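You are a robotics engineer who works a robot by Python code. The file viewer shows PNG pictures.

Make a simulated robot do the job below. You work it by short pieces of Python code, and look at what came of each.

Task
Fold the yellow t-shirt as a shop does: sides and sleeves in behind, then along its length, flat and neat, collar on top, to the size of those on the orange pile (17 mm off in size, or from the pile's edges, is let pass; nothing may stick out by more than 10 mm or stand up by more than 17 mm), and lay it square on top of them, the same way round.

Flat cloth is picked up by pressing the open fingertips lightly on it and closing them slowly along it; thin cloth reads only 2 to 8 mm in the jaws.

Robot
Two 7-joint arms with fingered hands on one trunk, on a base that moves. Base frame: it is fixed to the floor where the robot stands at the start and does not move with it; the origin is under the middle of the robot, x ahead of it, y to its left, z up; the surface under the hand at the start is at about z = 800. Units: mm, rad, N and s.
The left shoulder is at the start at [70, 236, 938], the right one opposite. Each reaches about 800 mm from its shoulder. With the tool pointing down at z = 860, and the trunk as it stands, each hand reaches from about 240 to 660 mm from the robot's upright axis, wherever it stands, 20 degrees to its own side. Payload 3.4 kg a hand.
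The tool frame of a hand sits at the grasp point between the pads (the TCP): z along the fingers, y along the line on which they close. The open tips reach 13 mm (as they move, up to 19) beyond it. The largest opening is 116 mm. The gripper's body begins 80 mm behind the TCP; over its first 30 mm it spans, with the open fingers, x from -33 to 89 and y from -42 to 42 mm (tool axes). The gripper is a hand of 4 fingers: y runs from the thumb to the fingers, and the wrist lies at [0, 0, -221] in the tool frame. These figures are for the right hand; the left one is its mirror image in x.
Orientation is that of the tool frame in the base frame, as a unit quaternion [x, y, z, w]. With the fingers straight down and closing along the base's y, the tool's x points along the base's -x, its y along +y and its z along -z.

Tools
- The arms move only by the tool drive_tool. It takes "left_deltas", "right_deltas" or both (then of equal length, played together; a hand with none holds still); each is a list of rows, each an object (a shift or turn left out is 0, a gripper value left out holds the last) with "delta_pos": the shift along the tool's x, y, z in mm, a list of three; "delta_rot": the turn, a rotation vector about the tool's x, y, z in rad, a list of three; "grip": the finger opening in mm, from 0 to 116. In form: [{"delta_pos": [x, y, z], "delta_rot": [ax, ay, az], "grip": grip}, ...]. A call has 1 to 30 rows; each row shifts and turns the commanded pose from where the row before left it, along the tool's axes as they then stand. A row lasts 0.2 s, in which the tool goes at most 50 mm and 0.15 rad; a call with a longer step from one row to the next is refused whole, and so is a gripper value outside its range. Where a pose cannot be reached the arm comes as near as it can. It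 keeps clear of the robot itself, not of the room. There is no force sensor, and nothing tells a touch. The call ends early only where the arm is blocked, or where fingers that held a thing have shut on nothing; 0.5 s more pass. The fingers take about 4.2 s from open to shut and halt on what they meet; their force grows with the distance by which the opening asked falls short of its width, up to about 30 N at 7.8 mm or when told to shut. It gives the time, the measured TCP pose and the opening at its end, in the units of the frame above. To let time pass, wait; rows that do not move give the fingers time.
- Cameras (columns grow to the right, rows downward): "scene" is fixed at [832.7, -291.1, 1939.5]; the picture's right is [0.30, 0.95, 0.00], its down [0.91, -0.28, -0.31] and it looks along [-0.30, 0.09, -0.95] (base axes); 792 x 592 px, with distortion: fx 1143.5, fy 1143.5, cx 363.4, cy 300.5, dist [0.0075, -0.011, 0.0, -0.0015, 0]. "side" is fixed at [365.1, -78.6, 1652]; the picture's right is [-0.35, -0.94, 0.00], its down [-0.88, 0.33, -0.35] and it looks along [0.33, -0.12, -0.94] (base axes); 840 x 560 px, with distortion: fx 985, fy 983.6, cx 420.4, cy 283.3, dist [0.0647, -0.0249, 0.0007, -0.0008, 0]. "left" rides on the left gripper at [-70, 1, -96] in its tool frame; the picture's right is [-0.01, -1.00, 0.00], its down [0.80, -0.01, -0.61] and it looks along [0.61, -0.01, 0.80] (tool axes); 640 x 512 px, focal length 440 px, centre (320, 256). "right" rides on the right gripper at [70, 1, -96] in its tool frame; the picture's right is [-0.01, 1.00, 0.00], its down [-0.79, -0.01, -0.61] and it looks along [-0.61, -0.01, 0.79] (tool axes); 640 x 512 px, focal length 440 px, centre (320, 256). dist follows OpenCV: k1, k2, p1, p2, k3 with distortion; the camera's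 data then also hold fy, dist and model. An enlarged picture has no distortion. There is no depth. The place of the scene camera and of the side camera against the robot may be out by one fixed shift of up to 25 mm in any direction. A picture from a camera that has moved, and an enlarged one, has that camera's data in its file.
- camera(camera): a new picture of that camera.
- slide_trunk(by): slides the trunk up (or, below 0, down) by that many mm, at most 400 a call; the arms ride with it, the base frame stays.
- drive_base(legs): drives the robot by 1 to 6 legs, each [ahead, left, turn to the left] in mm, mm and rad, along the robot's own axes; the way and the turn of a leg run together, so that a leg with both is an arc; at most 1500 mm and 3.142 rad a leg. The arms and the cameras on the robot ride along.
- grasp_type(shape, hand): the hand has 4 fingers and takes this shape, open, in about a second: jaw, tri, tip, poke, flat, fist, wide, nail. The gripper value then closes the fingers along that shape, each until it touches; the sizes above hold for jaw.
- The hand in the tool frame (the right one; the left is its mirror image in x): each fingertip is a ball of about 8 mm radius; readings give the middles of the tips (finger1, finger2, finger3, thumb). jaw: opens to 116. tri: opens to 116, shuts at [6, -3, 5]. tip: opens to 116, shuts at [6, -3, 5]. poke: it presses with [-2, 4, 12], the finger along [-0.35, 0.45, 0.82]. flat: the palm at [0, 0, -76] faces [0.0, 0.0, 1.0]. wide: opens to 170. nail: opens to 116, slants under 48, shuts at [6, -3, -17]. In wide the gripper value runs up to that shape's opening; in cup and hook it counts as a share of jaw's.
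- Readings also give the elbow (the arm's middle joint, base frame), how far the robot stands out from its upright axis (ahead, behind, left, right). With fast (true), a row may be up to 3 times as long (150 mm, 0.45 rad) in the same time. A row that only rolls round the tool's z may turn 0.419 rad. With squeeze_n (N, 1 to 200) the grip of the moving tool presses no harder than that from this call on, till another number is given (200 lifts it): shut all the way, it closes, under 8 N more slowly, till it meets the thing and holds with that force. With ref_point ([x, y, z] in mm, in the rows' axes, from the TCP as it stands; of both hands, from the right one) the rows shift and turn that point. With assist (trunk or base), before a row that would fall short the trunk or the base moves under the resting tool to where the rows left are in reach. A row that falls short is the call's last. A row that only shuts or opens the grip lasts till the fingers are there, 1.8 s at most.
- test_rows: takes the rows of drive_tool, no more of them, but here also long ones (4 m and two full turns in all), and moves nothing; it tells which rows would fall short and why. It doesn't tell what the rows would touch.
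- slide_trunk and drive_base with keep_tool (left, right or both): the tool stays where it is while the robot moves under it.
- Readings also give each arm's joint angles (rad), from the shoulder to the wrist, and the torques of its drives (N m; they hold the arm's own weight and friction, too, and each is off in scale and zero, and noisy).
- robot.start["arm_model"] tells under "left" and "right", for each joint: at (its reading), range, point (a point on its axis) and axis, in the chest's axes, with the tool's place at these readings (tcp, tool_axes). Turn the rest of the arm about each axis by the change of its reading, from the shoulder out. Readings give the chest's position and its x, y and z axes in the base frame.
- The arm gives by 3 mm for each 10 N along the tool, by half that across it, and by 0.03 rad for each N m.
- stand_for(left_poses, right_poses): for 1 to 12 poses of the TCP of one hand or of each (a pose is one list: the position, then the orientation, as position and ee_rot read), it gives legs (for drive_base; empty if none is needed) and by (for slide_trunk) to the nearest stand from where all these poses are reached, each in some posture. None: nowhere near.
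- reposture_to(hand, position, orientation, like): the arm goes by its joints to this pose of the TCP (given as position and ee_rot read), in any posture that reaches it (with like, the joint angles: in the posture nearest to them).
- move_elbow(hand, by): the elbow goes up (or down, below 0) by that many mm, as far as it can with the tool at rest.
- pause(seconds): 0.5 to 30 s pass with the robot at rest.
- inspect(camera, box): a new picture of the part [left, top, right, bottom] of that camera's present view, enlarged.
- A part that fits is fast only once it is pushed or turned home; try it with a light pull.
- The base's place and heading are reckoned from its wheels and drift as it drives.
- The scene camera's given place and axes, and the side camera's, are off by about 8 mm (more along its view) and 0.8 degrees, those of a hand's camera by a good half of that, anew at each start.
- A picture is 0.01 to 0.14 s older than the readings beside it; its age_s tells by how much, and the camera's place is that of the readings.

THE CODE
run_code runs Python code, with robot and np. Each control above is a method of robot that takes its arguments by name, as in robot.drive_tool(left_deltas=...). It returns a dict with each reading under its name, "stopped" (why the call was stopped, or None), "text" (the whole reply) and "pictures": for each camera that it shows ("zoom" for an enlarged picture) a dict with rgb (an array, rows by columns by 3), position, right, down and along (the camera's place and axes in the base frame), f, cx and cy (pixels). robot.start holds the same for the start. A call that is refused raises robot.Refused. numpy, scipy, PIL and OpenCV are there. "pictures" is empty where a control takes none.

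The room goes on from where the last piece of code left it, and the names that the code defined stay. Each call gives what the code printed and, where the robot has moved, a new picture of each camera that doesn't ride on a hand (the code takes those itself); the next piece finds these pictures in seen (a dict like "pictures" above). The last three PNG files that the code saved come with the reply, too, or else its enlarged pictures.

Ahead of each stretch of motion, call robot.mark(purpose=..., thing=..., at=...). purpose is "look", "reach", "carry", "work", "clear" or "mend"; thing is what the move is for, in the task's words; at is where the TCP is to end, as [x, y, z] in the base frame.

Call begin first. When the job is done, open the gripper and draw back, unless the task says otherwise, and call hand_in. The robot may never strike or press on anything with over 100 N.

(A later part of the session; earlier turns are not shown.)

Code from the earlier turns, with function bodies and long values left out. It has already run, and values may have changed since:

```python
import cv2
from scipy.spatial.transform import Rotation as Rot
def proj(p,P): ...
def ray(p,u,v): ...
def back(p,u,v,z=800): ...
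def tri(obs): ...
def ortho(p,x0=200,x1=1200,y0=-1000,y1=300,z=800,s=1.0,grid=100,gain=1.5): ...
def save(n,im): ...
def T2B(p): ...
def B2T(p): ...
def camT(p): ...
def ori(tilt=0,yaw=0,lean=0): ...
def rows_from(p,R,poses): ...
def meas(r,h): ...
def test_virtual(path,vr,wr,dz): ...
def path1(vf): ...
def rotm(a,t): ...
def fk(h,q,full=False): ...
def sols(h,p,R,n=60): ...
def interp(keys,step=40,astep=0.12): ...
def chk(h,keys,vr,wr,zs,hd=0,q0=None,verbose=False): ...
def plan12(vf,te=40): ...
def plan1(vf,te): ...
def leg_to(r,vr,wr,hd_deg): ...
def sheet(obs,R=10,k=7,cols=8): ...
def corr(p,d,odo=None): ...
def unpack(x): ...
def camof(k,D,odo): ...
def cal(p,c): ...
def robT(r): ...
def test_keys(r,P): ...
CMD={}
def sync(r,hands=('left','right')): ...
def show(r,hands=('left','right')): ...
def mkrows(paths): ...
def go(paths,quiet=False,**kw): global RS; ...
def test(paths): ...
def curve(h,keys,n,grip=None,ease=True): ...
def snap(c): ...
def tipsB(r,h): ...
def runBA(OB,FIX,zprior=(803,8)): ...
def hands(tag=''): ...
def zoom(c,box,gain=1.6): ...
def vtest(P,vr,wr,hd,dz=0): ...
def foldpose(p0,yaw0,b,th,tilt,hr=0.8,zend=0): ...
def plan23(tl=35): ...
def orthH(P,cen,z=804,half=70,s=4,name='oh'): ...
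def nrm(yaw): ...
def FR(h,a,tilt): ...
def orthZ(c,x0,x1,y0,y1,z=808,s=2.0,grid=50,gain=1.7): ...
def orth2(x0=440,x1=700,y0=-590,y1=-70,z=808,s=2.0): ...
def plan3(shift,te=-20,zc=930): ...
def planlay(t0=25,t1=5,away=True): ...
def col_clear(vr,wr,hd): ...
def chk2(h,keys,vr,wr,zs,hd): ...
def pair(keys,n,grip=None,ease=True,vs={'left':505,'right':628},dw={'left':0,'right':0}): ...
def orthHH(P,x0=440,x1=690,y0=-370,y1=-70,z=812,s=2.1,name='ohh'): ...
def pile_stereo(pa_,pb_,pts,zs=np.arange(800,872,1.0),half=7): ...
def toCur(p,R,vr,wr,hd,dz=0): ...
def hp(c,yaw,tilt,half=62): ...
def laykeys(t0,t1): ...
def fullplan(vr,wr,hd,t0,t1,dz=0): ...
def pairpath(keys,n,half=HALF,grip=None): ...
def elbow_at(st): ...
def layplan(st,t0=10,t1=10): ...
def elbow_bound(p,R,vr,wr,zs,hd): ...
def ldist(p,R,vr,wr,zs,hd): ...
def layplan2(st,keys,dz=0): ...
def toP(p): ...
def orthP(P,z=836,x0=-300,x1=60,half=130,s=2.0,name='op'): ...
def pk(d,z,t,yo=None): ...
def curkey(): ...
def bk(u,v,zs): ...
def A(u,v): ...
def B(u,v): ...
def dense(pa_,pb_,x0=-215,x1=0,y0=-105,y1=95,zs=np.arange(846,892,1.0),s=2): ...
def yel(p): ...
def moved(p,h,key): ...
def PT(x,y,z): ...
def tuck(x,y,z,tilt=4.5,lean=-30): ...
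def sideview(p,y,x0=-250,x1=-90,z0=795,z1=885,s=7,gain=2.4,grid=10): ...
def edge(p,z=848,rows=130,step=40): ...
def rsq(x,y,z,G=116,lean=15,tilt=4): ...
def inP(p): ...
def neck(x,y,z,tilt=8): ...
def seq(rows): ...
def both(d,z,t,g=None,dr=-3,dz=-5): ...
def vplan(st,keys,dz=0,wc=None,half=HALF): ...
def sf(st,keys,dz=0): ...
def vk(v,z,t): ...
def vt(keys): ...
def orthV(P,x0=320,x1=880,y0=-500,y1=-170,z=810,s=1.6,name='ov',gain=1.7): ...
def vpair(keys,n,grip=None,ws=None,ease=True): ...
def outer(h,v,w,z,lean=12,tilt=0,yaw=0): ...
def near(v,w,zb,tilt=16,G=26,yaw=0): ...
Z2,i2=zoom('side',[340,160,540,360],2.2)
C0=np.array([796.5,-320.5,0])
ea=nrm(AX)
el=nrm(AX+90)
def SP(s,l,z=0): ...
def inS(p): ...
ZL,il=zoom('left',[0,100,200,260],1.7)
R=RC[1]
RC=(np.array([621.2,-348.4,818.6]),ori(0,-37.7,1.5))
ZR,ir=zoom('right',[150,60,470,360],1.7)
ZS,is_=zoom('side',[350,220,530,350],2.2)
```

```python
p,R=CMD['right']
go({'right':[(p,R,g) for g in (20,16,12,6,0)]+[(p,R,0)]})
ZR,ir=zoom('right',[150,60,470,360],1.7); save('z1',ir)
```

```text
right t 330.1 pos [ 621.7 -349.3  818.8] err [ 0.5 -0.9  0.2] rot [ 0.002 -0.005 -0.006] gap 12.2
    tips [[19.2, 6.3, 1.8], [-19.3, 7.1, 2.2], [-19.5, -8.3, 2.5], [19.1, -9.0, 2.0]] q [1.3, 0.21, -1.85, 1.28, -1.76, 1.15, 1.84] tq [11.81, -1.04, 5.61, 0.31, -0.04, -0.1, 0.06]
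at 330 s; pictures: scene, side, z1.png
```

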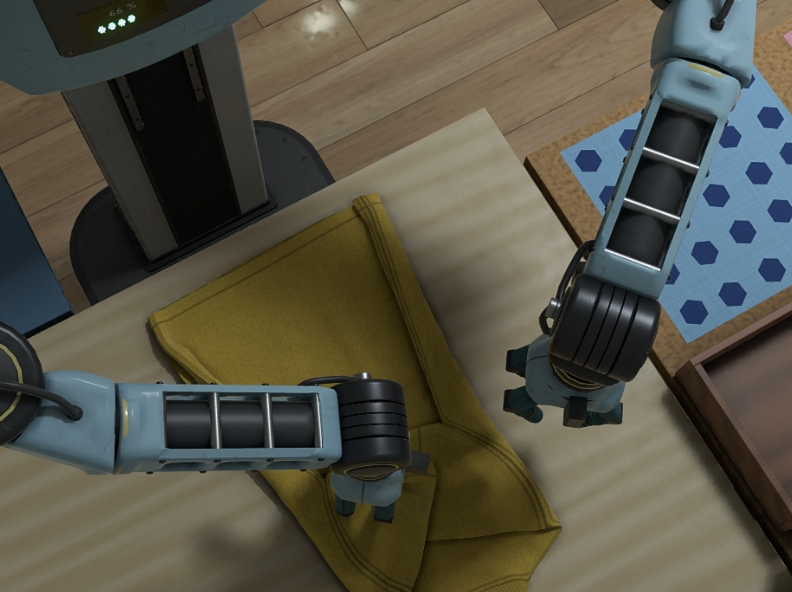

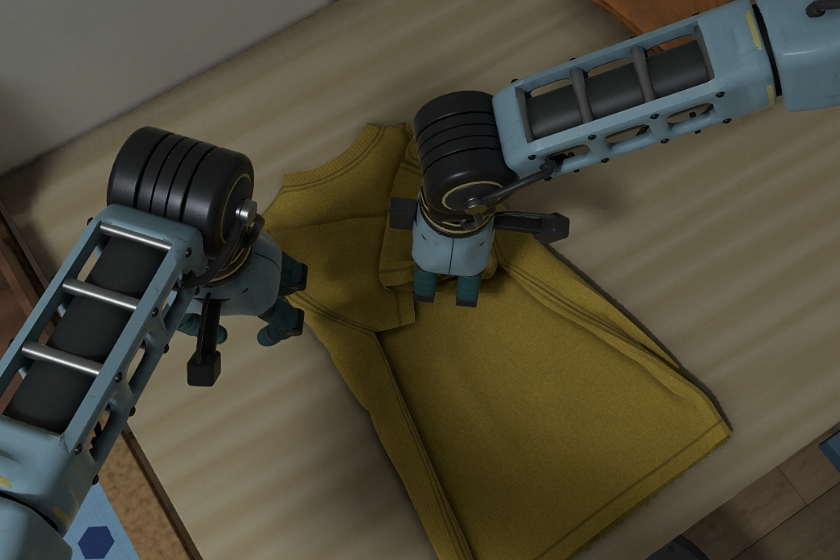

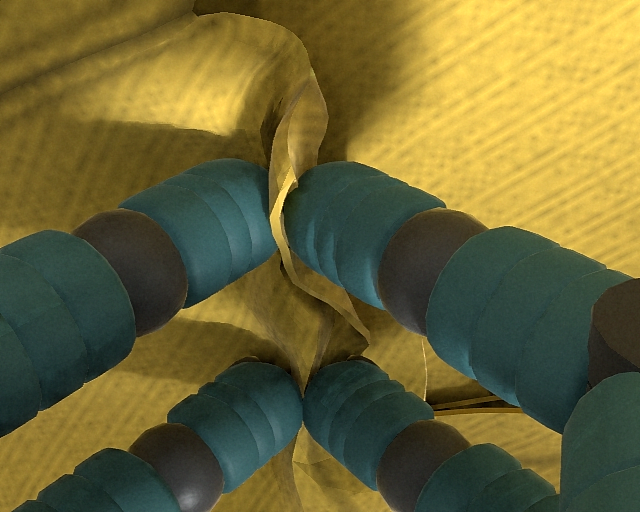

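```python
robot.mark(purpose='mend',thing='right sleeve of the yellow t-shirt',at=T2B(SP(160,-130,871)).tolist())
go({'right':curve('right',[([623,-354,836],ori(0,-39,1)),([627,-372,856],ori(0,-44,0))],6,0)})
Ph=hands()
ZS,is_=zoom('side',[300,150,600,400],2.2); save('z2',is_)
```

```text
right t 331.9 pos [ 627.2 -373.2  856. ] err [ 0.2 -1.2  0. ] rot [ 0.001 -0.004 -0.005] gap 12.2
    tips [[19.2, 6.3, 1.8], [-19.3, 7.1, 2.2], [-19.5, -8.3, 2.5], [19.1, -9.0, 2.0]] q [1.37, 0.29, -1.82, 1.37, -1.71, 1.23, 1.93] tq [11.68, -0.1, 6.06, 0.05, 0.01, -0.15, 0.05]
at 332 s; pictures: scene, side, hands.png, z2.png
```

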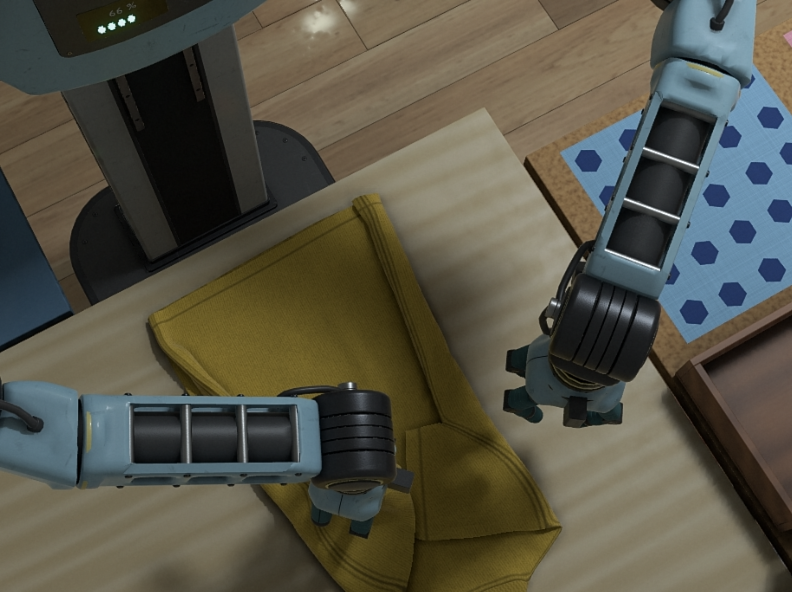

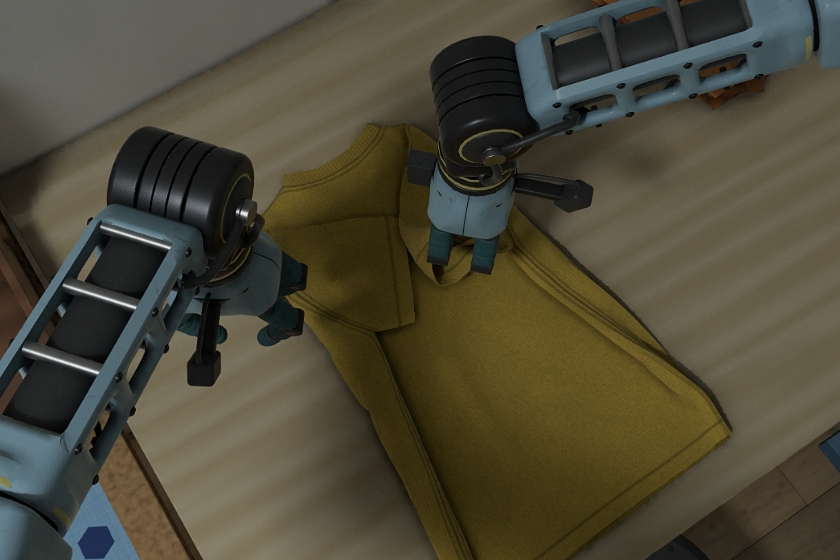

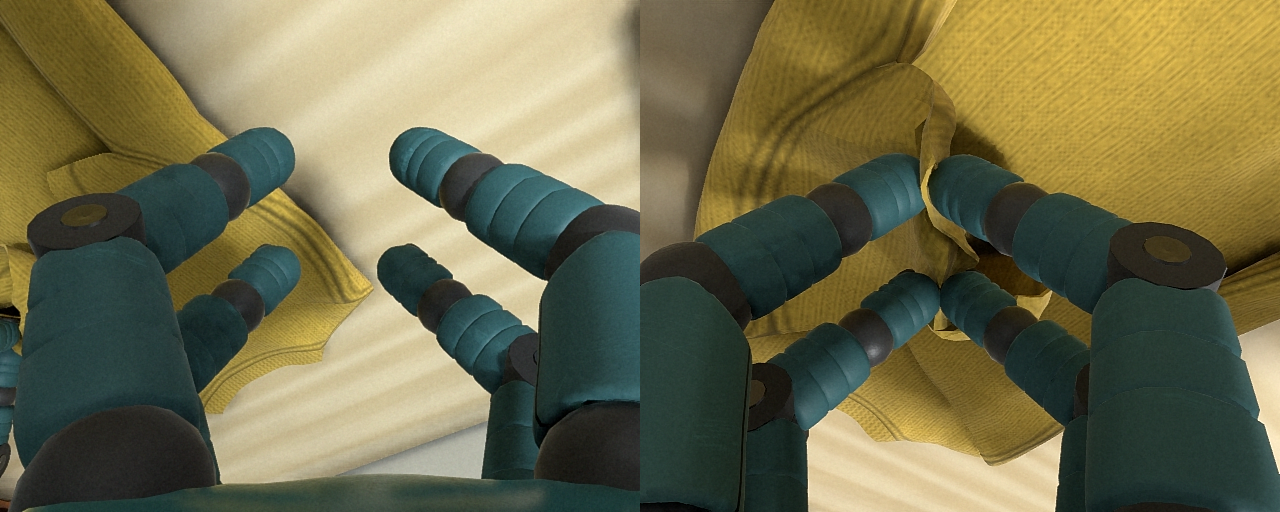

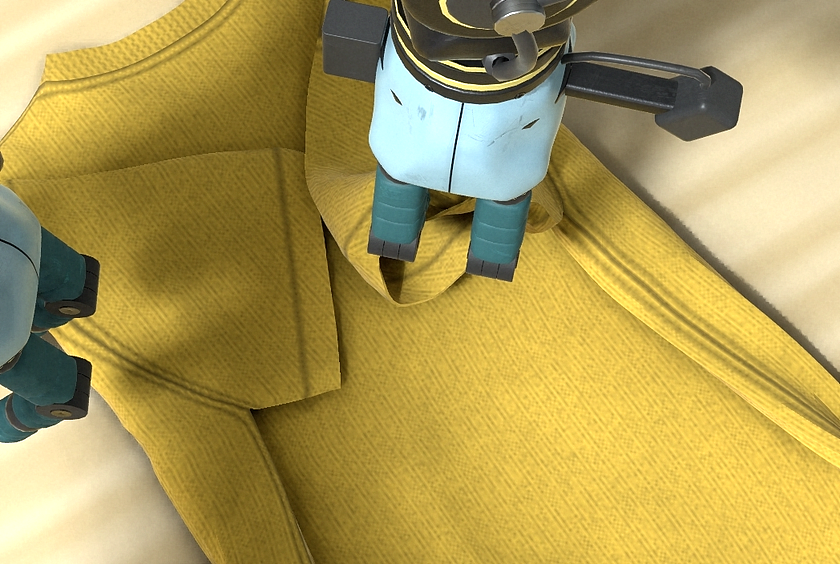

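```python
def oriW(yaw,lw=0,tilt=0): return Rot.from_rotvec(ea*np.radians(lw)).as_matrix()@ori(tilt,yaw)
a=back(ZS,341,388,805); b=back(ZS,323,225,811); print(a,b,inS(a),inS(b))
uL=(b-a)*[1,1,0]; uL/=np.linalg.norm(uL); nL=np.array([-uL[1],uL[0],0]); yawL=np.degrees(np.arctan2(nL[1],nL[0])); print(uL,nL,yawL)
LC=a*[1,1,0]+uL*52+nL*22+[0,0,817]; print(LC)
pr=curve('right',[(SP(162,-85,876),oriW(-52,8)),(SP(160,-130,868),oriW(-58,18))],10,0)
pl=curve('left',[([650,-230,890],ori(0,60)),(LC+[0,8,42],ori(0,yawL))],10,24)
print(test({'right':pr,'left':pl}))
print(test({'right':pr+pr[-1:]*2,'left':pl+[(LC,ori(0,yawL),24),(LC+[3,-60,6],ori(0,yawL),24)]}))
```

```text
[ 596.478 -302.667  805.   ] [ 658.915 -333.064  811.   ] [198.5  30.7] [138.1  -3.7]
[ 0.899 -0.438  0.   ] [0.438 0.899 0.   ] 64.04132025420373
[ 652.861 -305.648  817.   ]
every row is in reach
every row is in reach
at 332 s; pictures: scene, side
```

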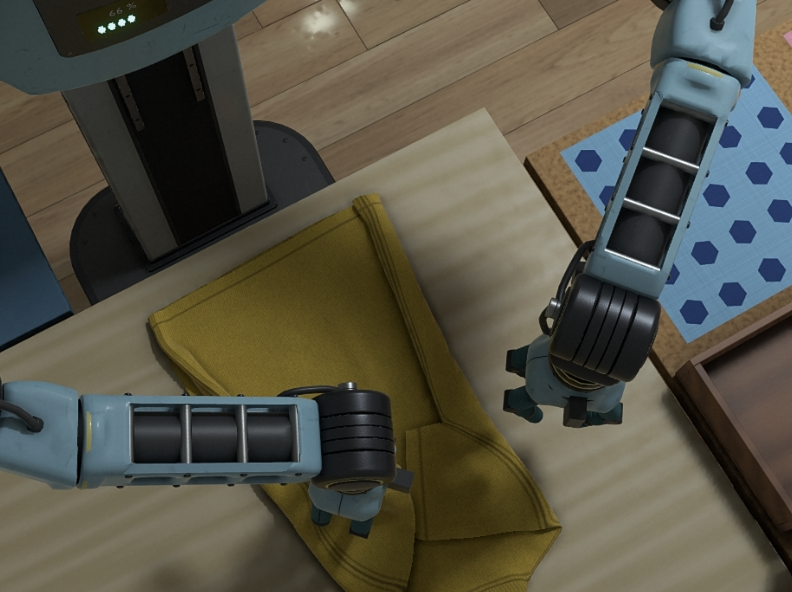

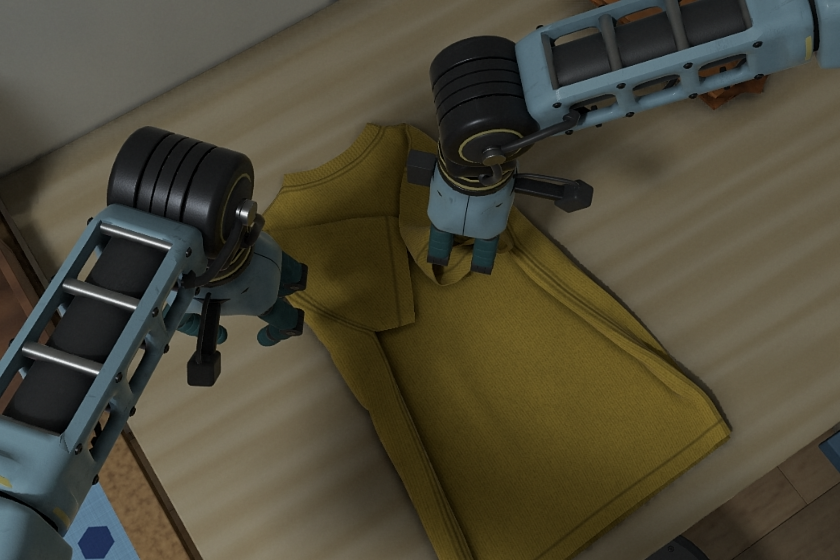

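```python
robot.mark(purpose='mend',thing='left cuff of the yellow t-shirt',at=T2B(LC).tolist())
go({'right':pr,'left':pl})
Ph=hands()
Ps=[snap('side'),snap('scene')]
orthV(Ps,x0=300,x1=860,y0=-520,y1=-160,z=806,s=1.6)
```

```text
right t 335.2 pos [ 645.  -461.5  868. ] err [-0.2 -0.9  0. ] rot [ 0.003 -0.007 -0.006] gap 12.2
    tips [[19.2, 6.3, 1.8], [-19.3, 7.1, 2.2], [-19.5, -8.3, 2.5], [19.1, -9.0, 2.0]] q [1.28, 0.72, -1.68, 1.51, -1.53, 1.04, 1.78] tq [11.57, 0.39, 6.09, 0.61, 0.14, -0.24, 0.11]
left t 335.2 pos [ 652.8 -296.9  860.7] err [-0.   0.8  1.7] rot [ 0.003 -0.003  0.002] gap 23.8
    tips [[-19.3, 19.6, 3.7], [18.8, 19.8, 5.5], [18.9, -19.4, 4.9], [-19.2, -19.7, 5.1]] q [1.29, 0.22, -1.68, 1.2, -1.78, 1.32, 2.11] tq [14.03, -1.59, 5.52, 0.64, -0.07, 0.0, -0.01]
at 335 s; pictures: scene, side, hands.png, ov.png
```

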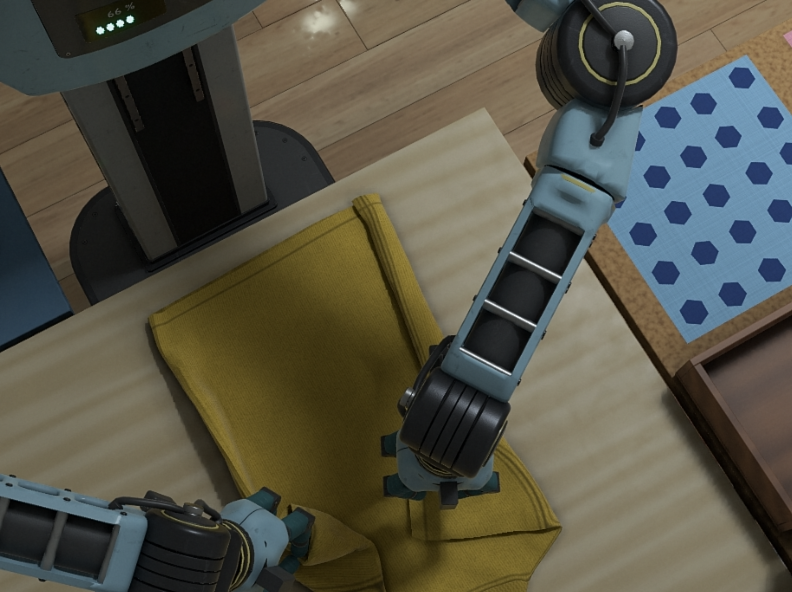

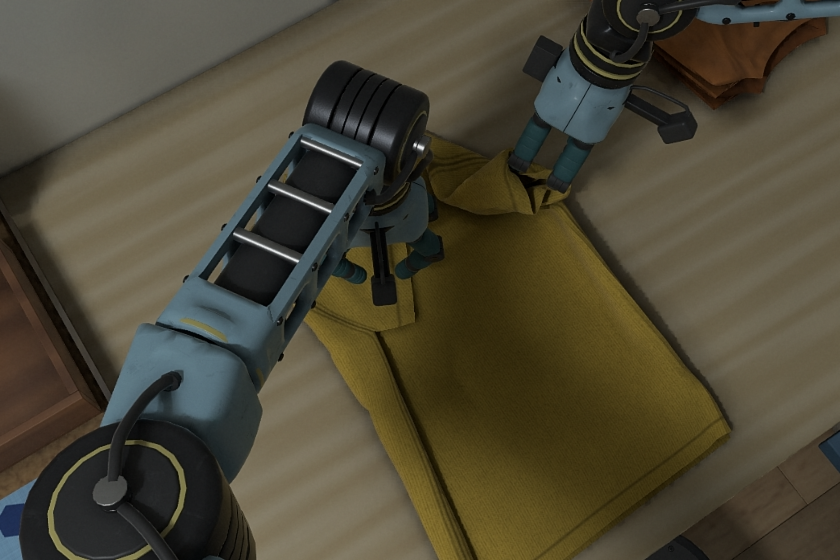

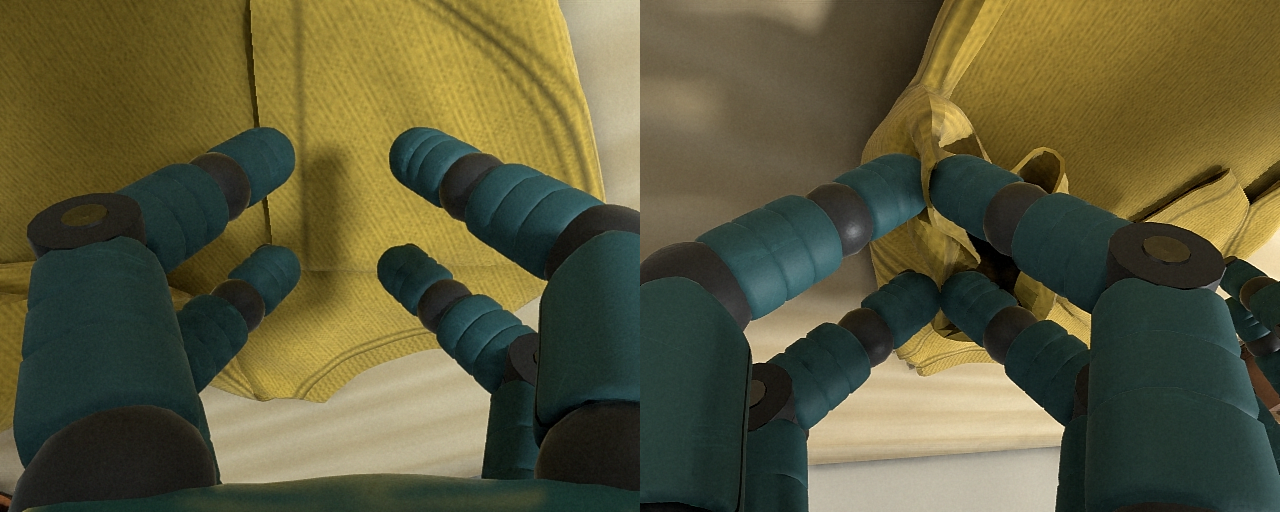

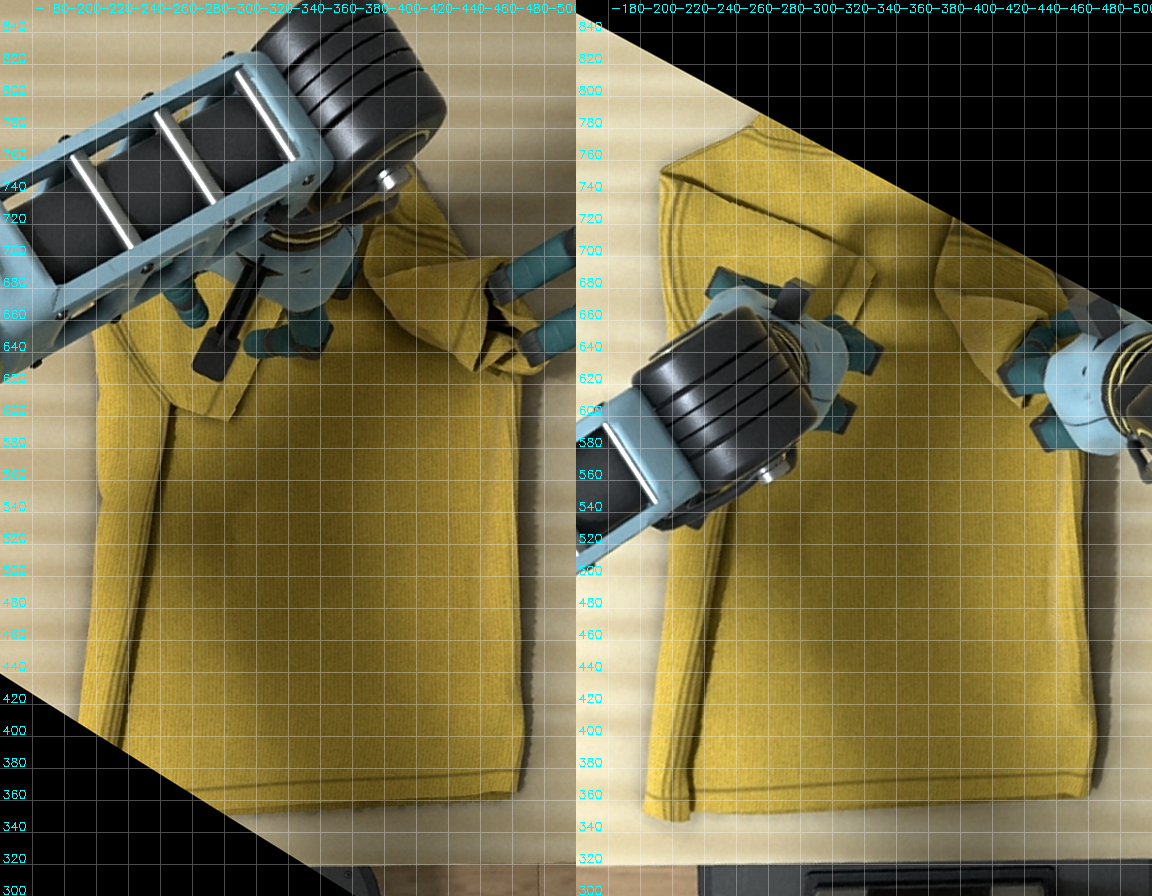

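```python
ZA,ia=zoom('scene',[260,470,460,592],2.3); save('z1',ia)
ZB,ib=zoom('side',[400,100,600,260],2.3); save('z2',ib)
```

```text
at 335 s; pictures: z1.png, z2.png
```

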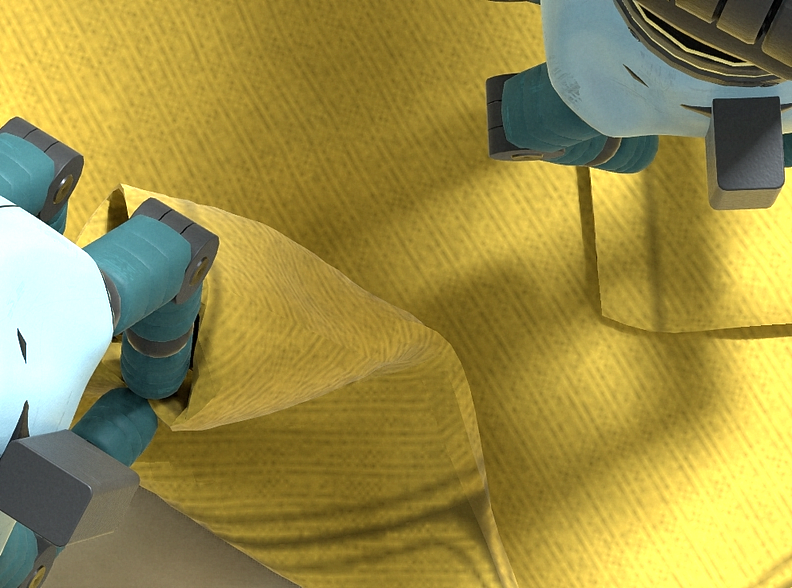

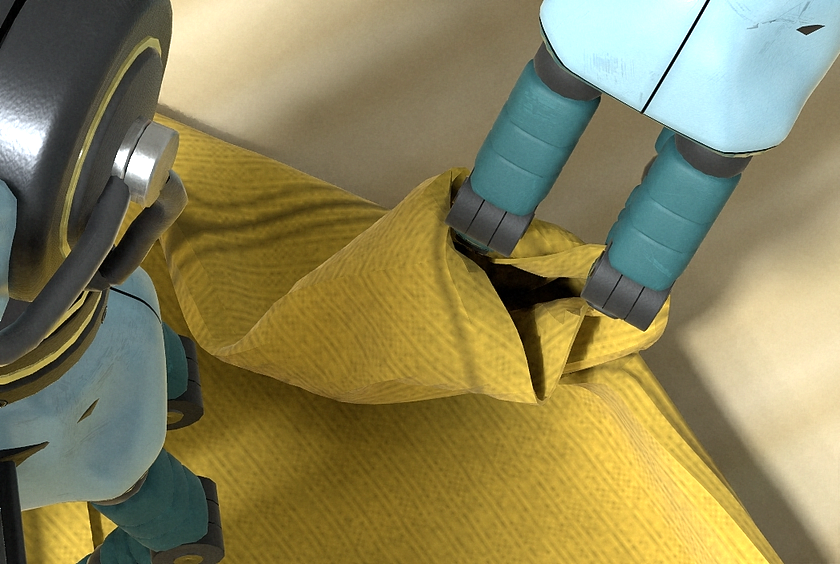

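```python
for n,o in dict(c1=[(ZA,122,185),(ZB,541,402)],kink=[(ZA,445,338),(ZB,215,357)],c2=[(ZA,175,430),(ZB,452,172)]).items():
    X,e=tri(o); print(n,X.round(1),np.round(e,1),inS(X))
X=back(ZA,604,320,809); print(X,inS(X))
```

```text
c1 [ 612.3 -438.6  853.7] [0.7 0.7] [ 191.4 -106. ]
kink [ 679.  -384.7  822. ] [0.4 0.4] [121.4 -56.5]
c2 [ 672.  -452.5  868.5] [1.3 1.3] [ 132.7 -123.7]
[ 692.602 -347.392  809.   ] [105.4 -20.1]
at 335 s; pictures: none, as the robot has not moved
```

```python
LC=np.array([652.9,-306.3,816.7])
pr=curve('right',[(SP(163,-140,886),oriW(-60,20))],7,0)
pl=curve('left',[(LC+[0,1,14],ori(0,yawL)),(LC,ori(0,yawL))],7,24)
go({'right':pr,'left':pl})
ZL,il=zoom('left',[170,40,490,340],1.7); save('z1',il)
ZB,ib=zoom('side',[330,100,600,340],2.3); save('z2',ib)
```

```text
right t 337.1 pos [ 642.2 -471.8  885.8] err [-0.6 -1.1 -0.2] rot [ 0.003 -0.005  0.001] gap 12.2
    tips [[19.2, 6.3, 1.8], [-19.3, 7.1, 2.2], [-19.5, -8.3, 2.5], [19.1, -9.0, 2.0]] q [1.3, 0.78, -1.65, 1.56, -1.49, 1.06, 1.78] tq [11.33, 0.49, 6.5, 0.39, 0.21, -0.19, 0.04]
left t 337.1 pos [ 653.3 -305.9  818.7] err [0.4 0.4 2. ] rot [ 0.004 -0.001  0.002] gap 23.8
    tips [[-19.3, 19.6, 3.7], [18.8, 19.8, 5.5], [18.9, -19.4, 4.9], [-19.2, -19.7, 5.1]] q [1.22, 0.14, -1.7, 1.05, -1.8, 1.25, 2.07] tq [14.15, -1.32, 4.9, 1.03, -0.15, 0.02, 0.03]
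at 337 s; pictures: scene, side, z1.png, z2.png
```

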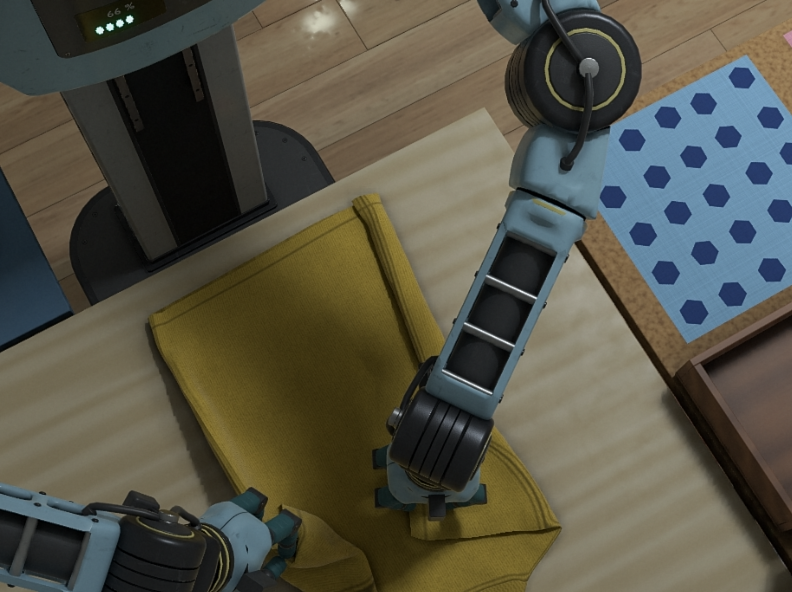

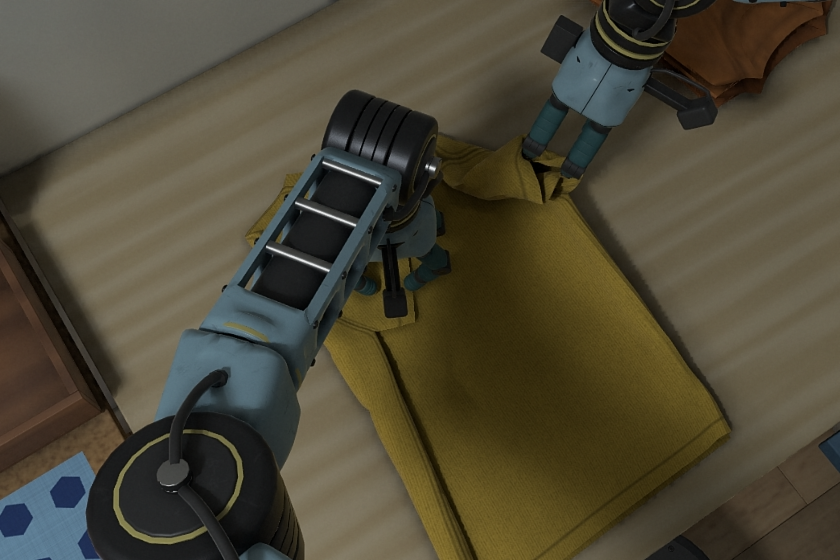

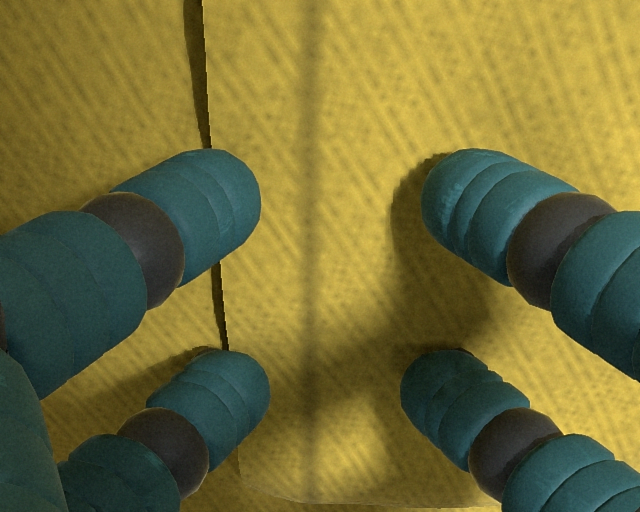

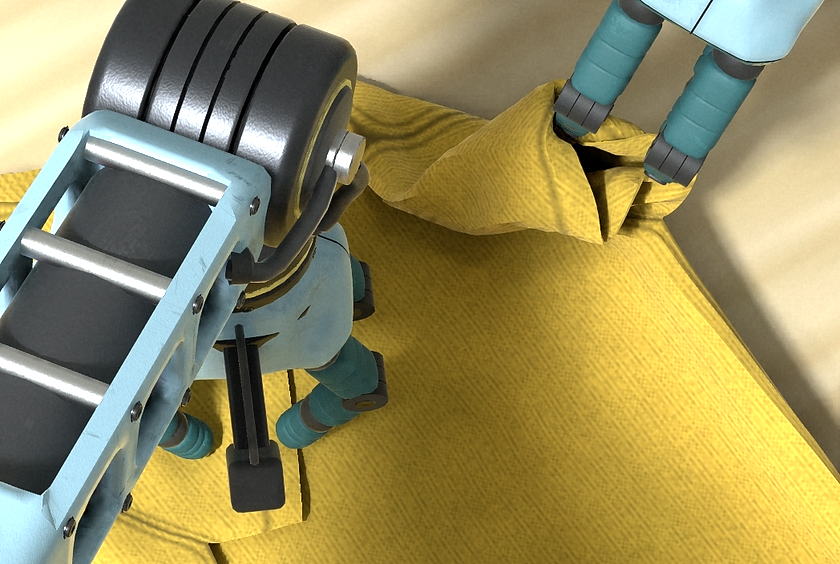

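```python
p,R=CMD['left']; p=p-[0,0,0.6]
go({'left':[(p,R,g) for g in (24,20,16,12,6,0)]+[(p,R,0)]})
ZL,il=zoom('left',[170,40,490,340],1.7); save('z1',il)
ZB,ib=zoom('side',[330,100,600,340],2.3); save('z2',ib)
```

```text
left t 339.0 pos [ 652.7 -305.9  818. ] err [-0.2  0.4  1.9] rot [ 0.003 -0.003  0.002] gap 13.6
    tips [[-19.4, 7.8, 1.3], [18.8, 8.2, 1.7], [19.4, -7.4, 2.6], [-18.1, -9.4, 1.7]] q [1.22, 0.14, -1.7, 1.05, -1.81, 1.24, 2.07] tq [14.47, -1.19, 4.56, 1.11, -0.03, 0.08, 0.0]
at 339 s; pictures: scene, side, z1.png, z2.png
```

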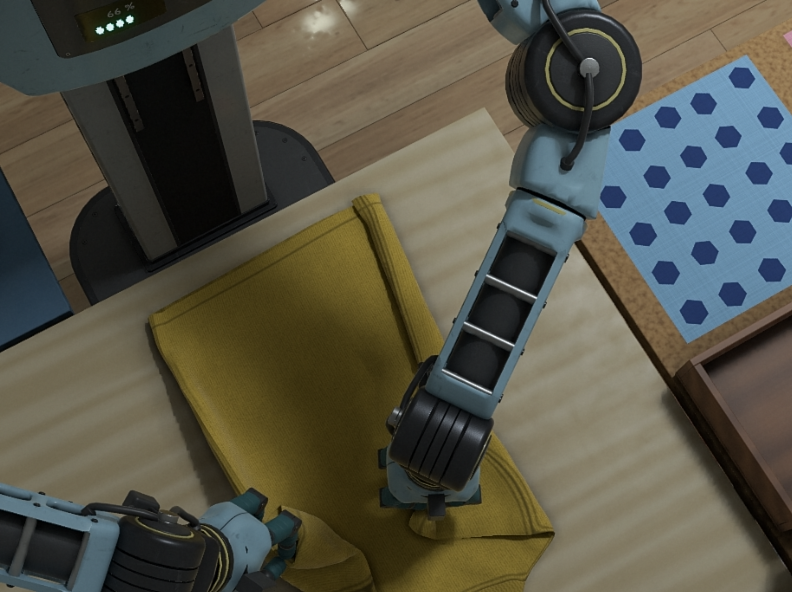

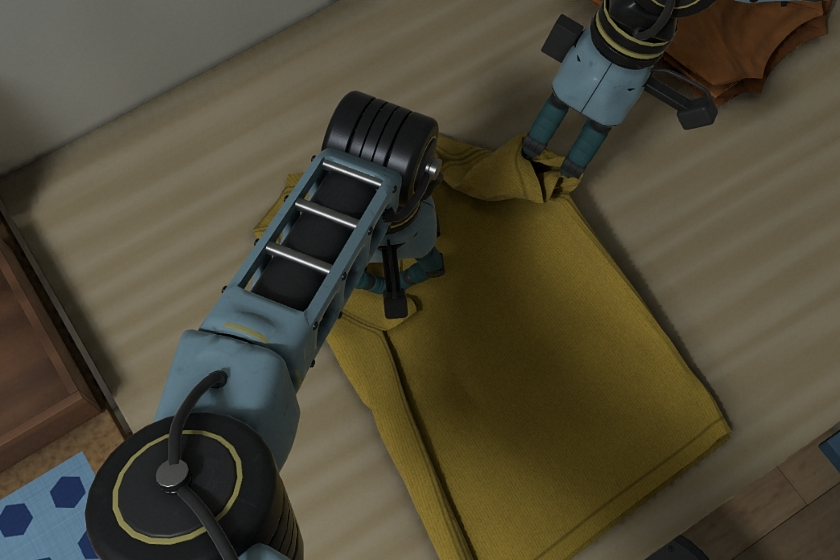

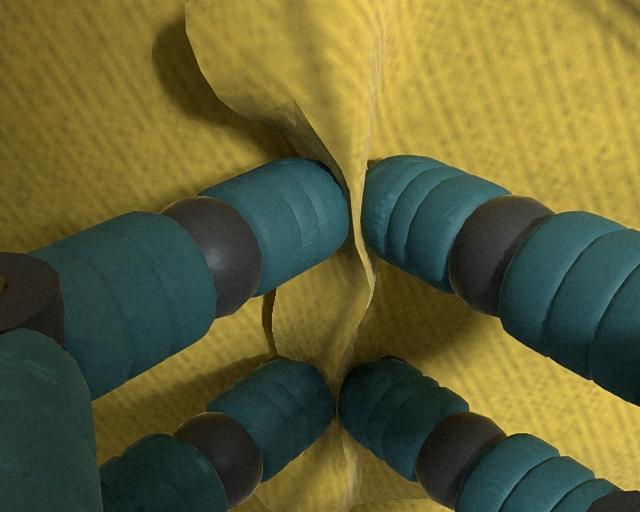

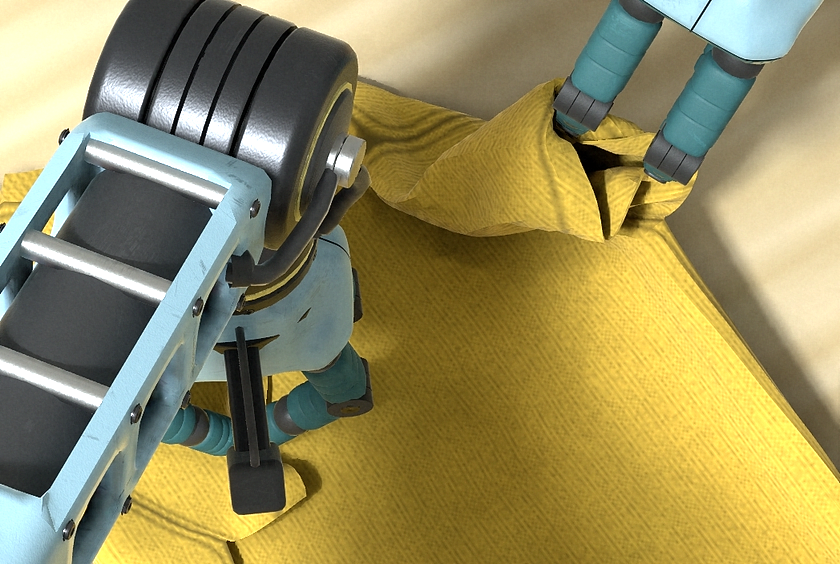

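```python
p,R=CMD['left']
tgt=p+ea*4-el*43+[0,0,5]
robot.mark(purpose='mend',thing='left sleeve of the yellow t-shirt',at=T2B(tgt).tolist())
go({'left':curve('left',[(p+ea*0.5-el*3+[0,0,12],R),(p+ea*2-el*22+[0,0,20],R),(tgt,R)],9,0)})
def orthS(P,s0=-30,s1=480,l0=-190,l1=190,z=806,s=1.7,gain=1.9,marks=(86,-86,0),name='os'):
    ims=[]
    for p in P:
        S,L=np.meshgrid(np.arange(s0,s1,1/s),np.arange(l1,l0,-1/s),indexing='ij')
        X=C0-S[...,None]*ea+L[...,None]*el+[0,0,z]
        uv=np.nan_to_num(proj(p,X),nan=-10).astype(np.float32)
        im=np.clip(cv2.remap(p['rgb'],uv[...,0],uv[...,1],cv2.INTER_CUBIC)*gain,0,255).astype(np.uint8); ov=im.copy()
        for x in np.arange(np.ceil(s0/20)*20,s1,20): r=int(round((x-s0)*s)); cv2.line(ov,(0,r),(im.shape[1],r),(255,255,255),1)
        for y in np.arange(np.ceil(l0/20)*20,l1,20): c=int(round((l1-y)*s)); cv2.line(ov,(c,0),(c,im.shape[0]),(255,255,255),1)
        im=cv2.addWeighted(im,0.8,ov,0.2,0); ov=im.copy()
        for y in marks: c=int(round((l1-y)*s)); cv2.line(ov,(c,0),(c,im.shape[0]),(255,0,0),1)
        im=cv2.addWeighted(im,0.5,ov,0.5,0)
        for x in np.arange(np.ceil(s0/40)*40,s1,40): cv2.putText(im,str(int(x)),(2,int((x-s0)*s)+4),0,0.4,(0,0,255),1)
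        for y in np.arange(np.ceil(l0/40)*40,l1,40): cv2.putText(im,str(int(y)),(int((l1-y)*s)-10,12),0,0.4,(0,0,255),1)
        ims.append(im)
    save(name,np.hstack(ims))
Ps=[snap('side'),snap('scene')]; orthS(Ps)
Ph=hands()
```

```text
left t 341.2 pos [ 659.9 -348.3  822.7] err [0.2 0.7 1.6] rot [-0.    -0.006  0.002] gap 13.6
    tips [[-19.4, 7.8, 1.3], [18.8, 8.2, 1.7], [19.4, -7.4, 2.6], [-18.1, -9.4, 1.7]] q [1.21, -0.03, -1.69, 0.86, -1.79, 1.25, 2.04] tq [14.06, -2.14, 4.14, 0.72, -0.23, 0.06, 0.04]
at 341 s; pictures: scene, side, os.png, hands.png
```

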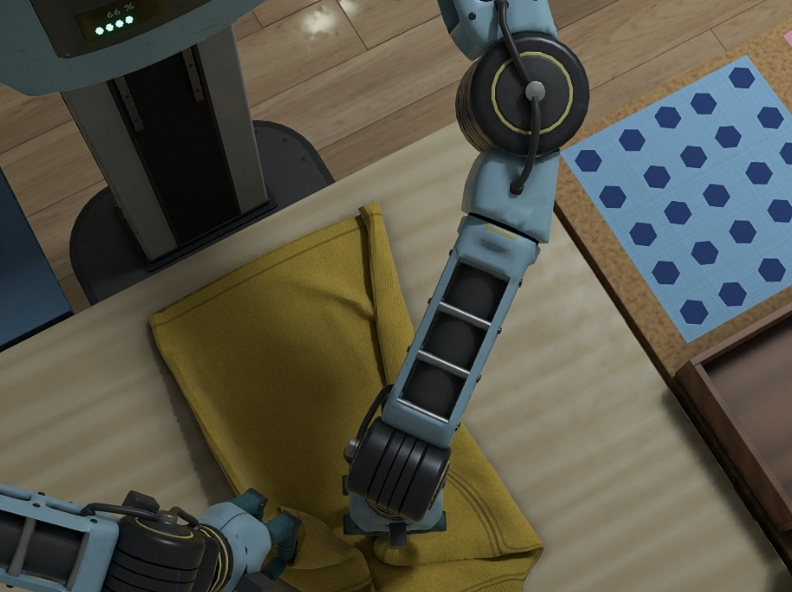

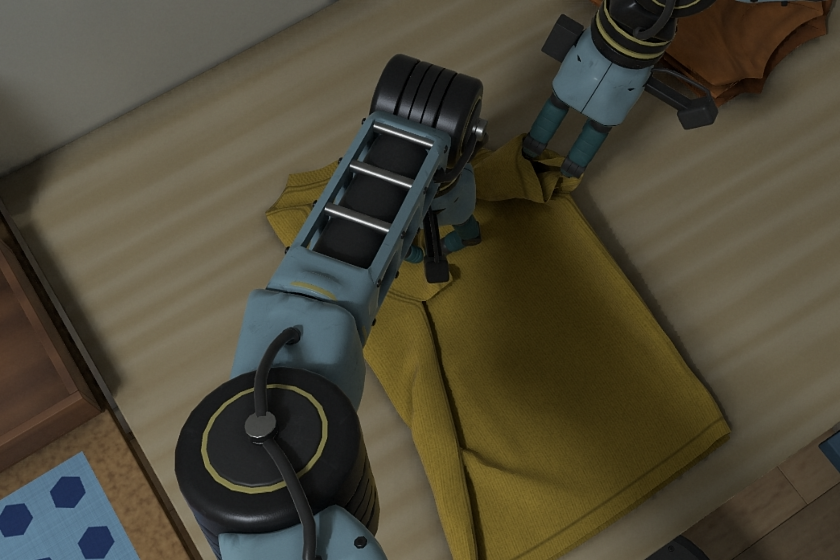

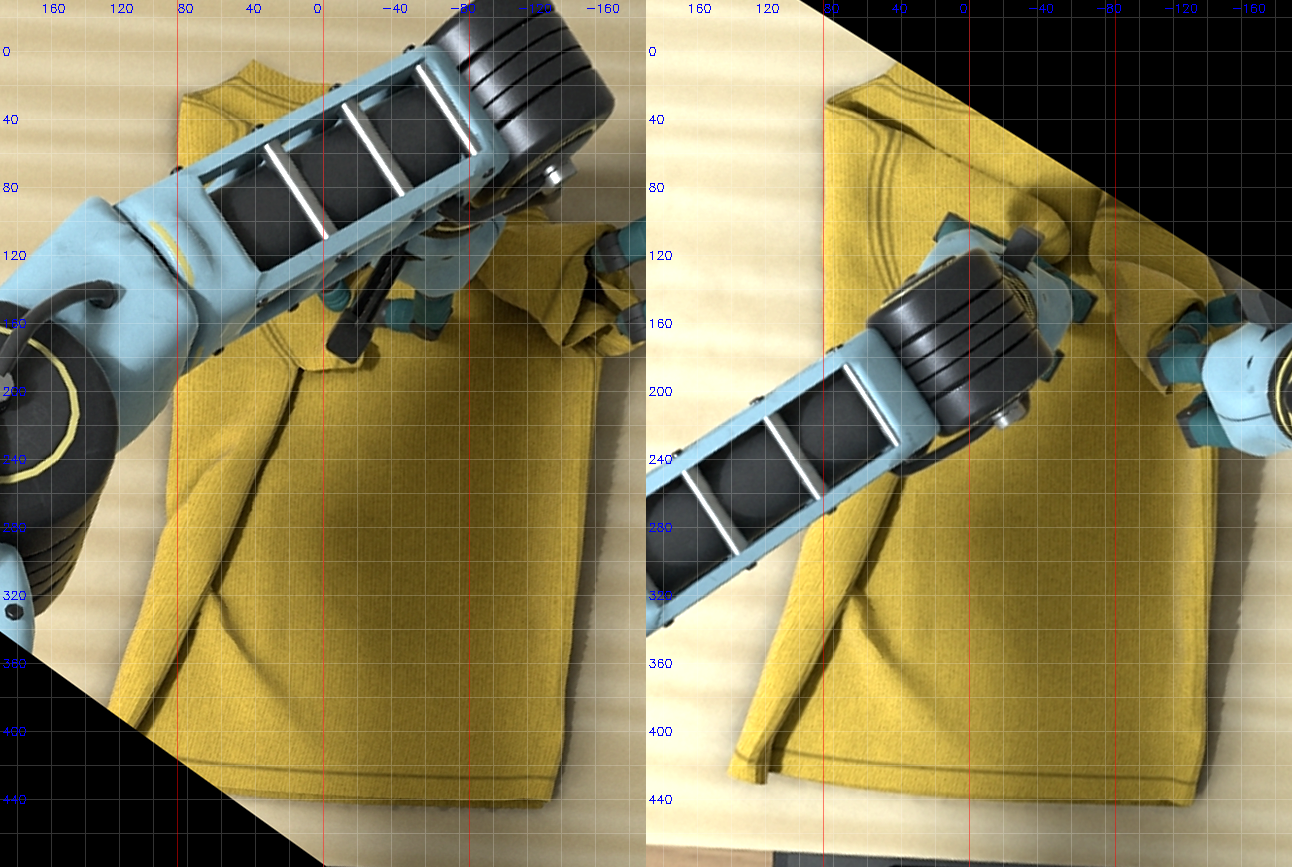

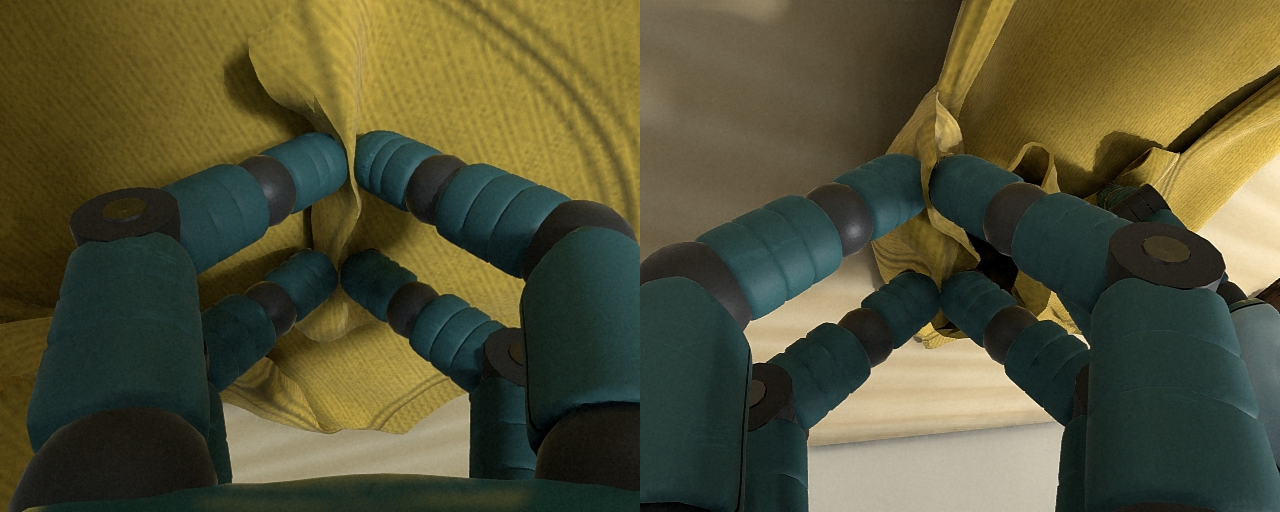

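```python
ZL,il=zoom('left',[190,300,490,460],2.0); save('z1',il)
ZB,ib=zoom('side',[250,130,370,250],2.3); save('z2',ib)
ZA,ia=zoom('scene',[400,490,560,592],2.3); save('z3',ia)
```

```text
at 341 s; pictures: z1.png, z2.png, z3.png
```

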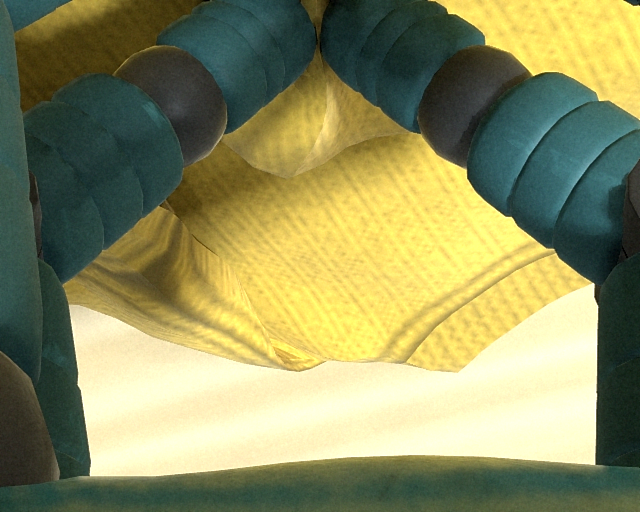

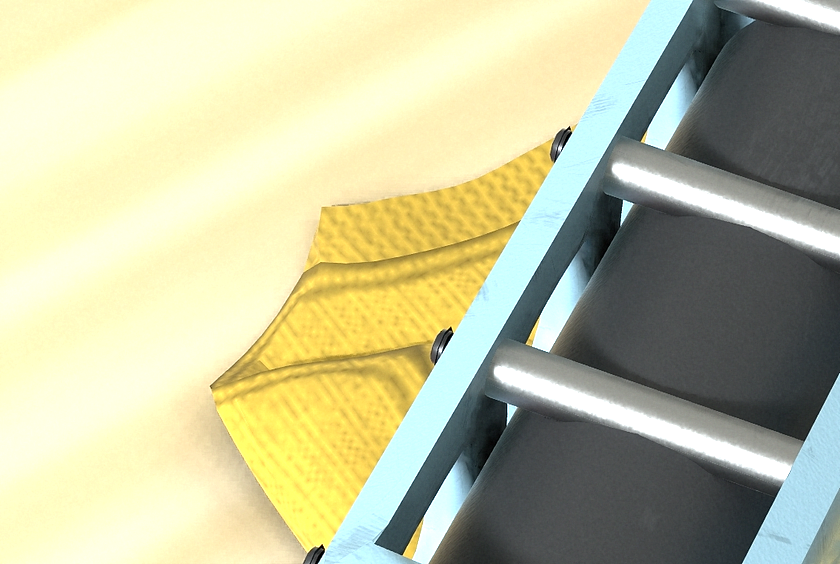

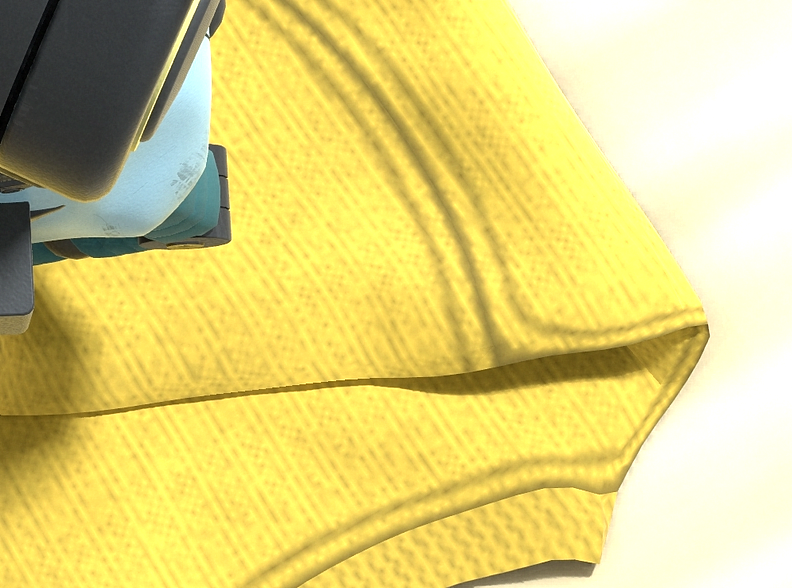

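```python
print('R tip',inS(back(ZL,458,372,803)),'R sh',inS(back(ZL,300,371,806)))
print('L tip',inS(back(ZB,322,207,803)),inS(back(ZA,601,563,803)),'L sh',inS(back(ZB,212,387,808)),inS(back(ZA,708,330,808)),'L neck',inS(back(ZA,618,490,803)), 'L shoulder pt', inS(back(ZA,490,362,811)))
```

```text
R tip [ -0.4 -55.2] R sh [ 23.2 -84.7]
L tip [ 3.6 40.6] [ 2.9 40.3] L sh [27.  81.8] [28.7 83. ] L neck [12.6 51.1] L shoulder pt [46.5 42.3]
at 341 s; pictures: none, as the robot has not moved
```

```python
p,R=CMD['left']
tgt=p-ea*1.5-el*11+[0,0,0]
go({'left':curve('left',[(p+[0,0,24],R),(p-el*7-ea*1+[0,0,22],R),(tgt,R)],8,0)})
ZL,il=zoom('left',[190,300,490,460],2.0); save('z1',il)
ZB,ib=zoom('side',[250,130,370,250],2.0); save('z2',ib)
Ps=[snap('side'),snap('scene')]; orthS(Ps)
```

```text
left t 343.5 pos [ 659.5 -360.2  822.8] err [ 0.6 -0.1  1.7] rot [-0.001 -0.008  0.002] gap 13.6
    tips [[-19.4, 7.8, 1.3], [18.8, 8.2, 1.7], [19.4, -7.4, 2.6], [-18.1, -9.4, 1.7]] q [1.21, -0.08, -1.69, 0.81, -1.79, 1.25, 2.03] tq [14.39, -2.05, 4.4, 0.74, -0.11, 0.04, 0.01]
at 343 s; pictures: scene, side, z1.png, z2.png, os.png
```

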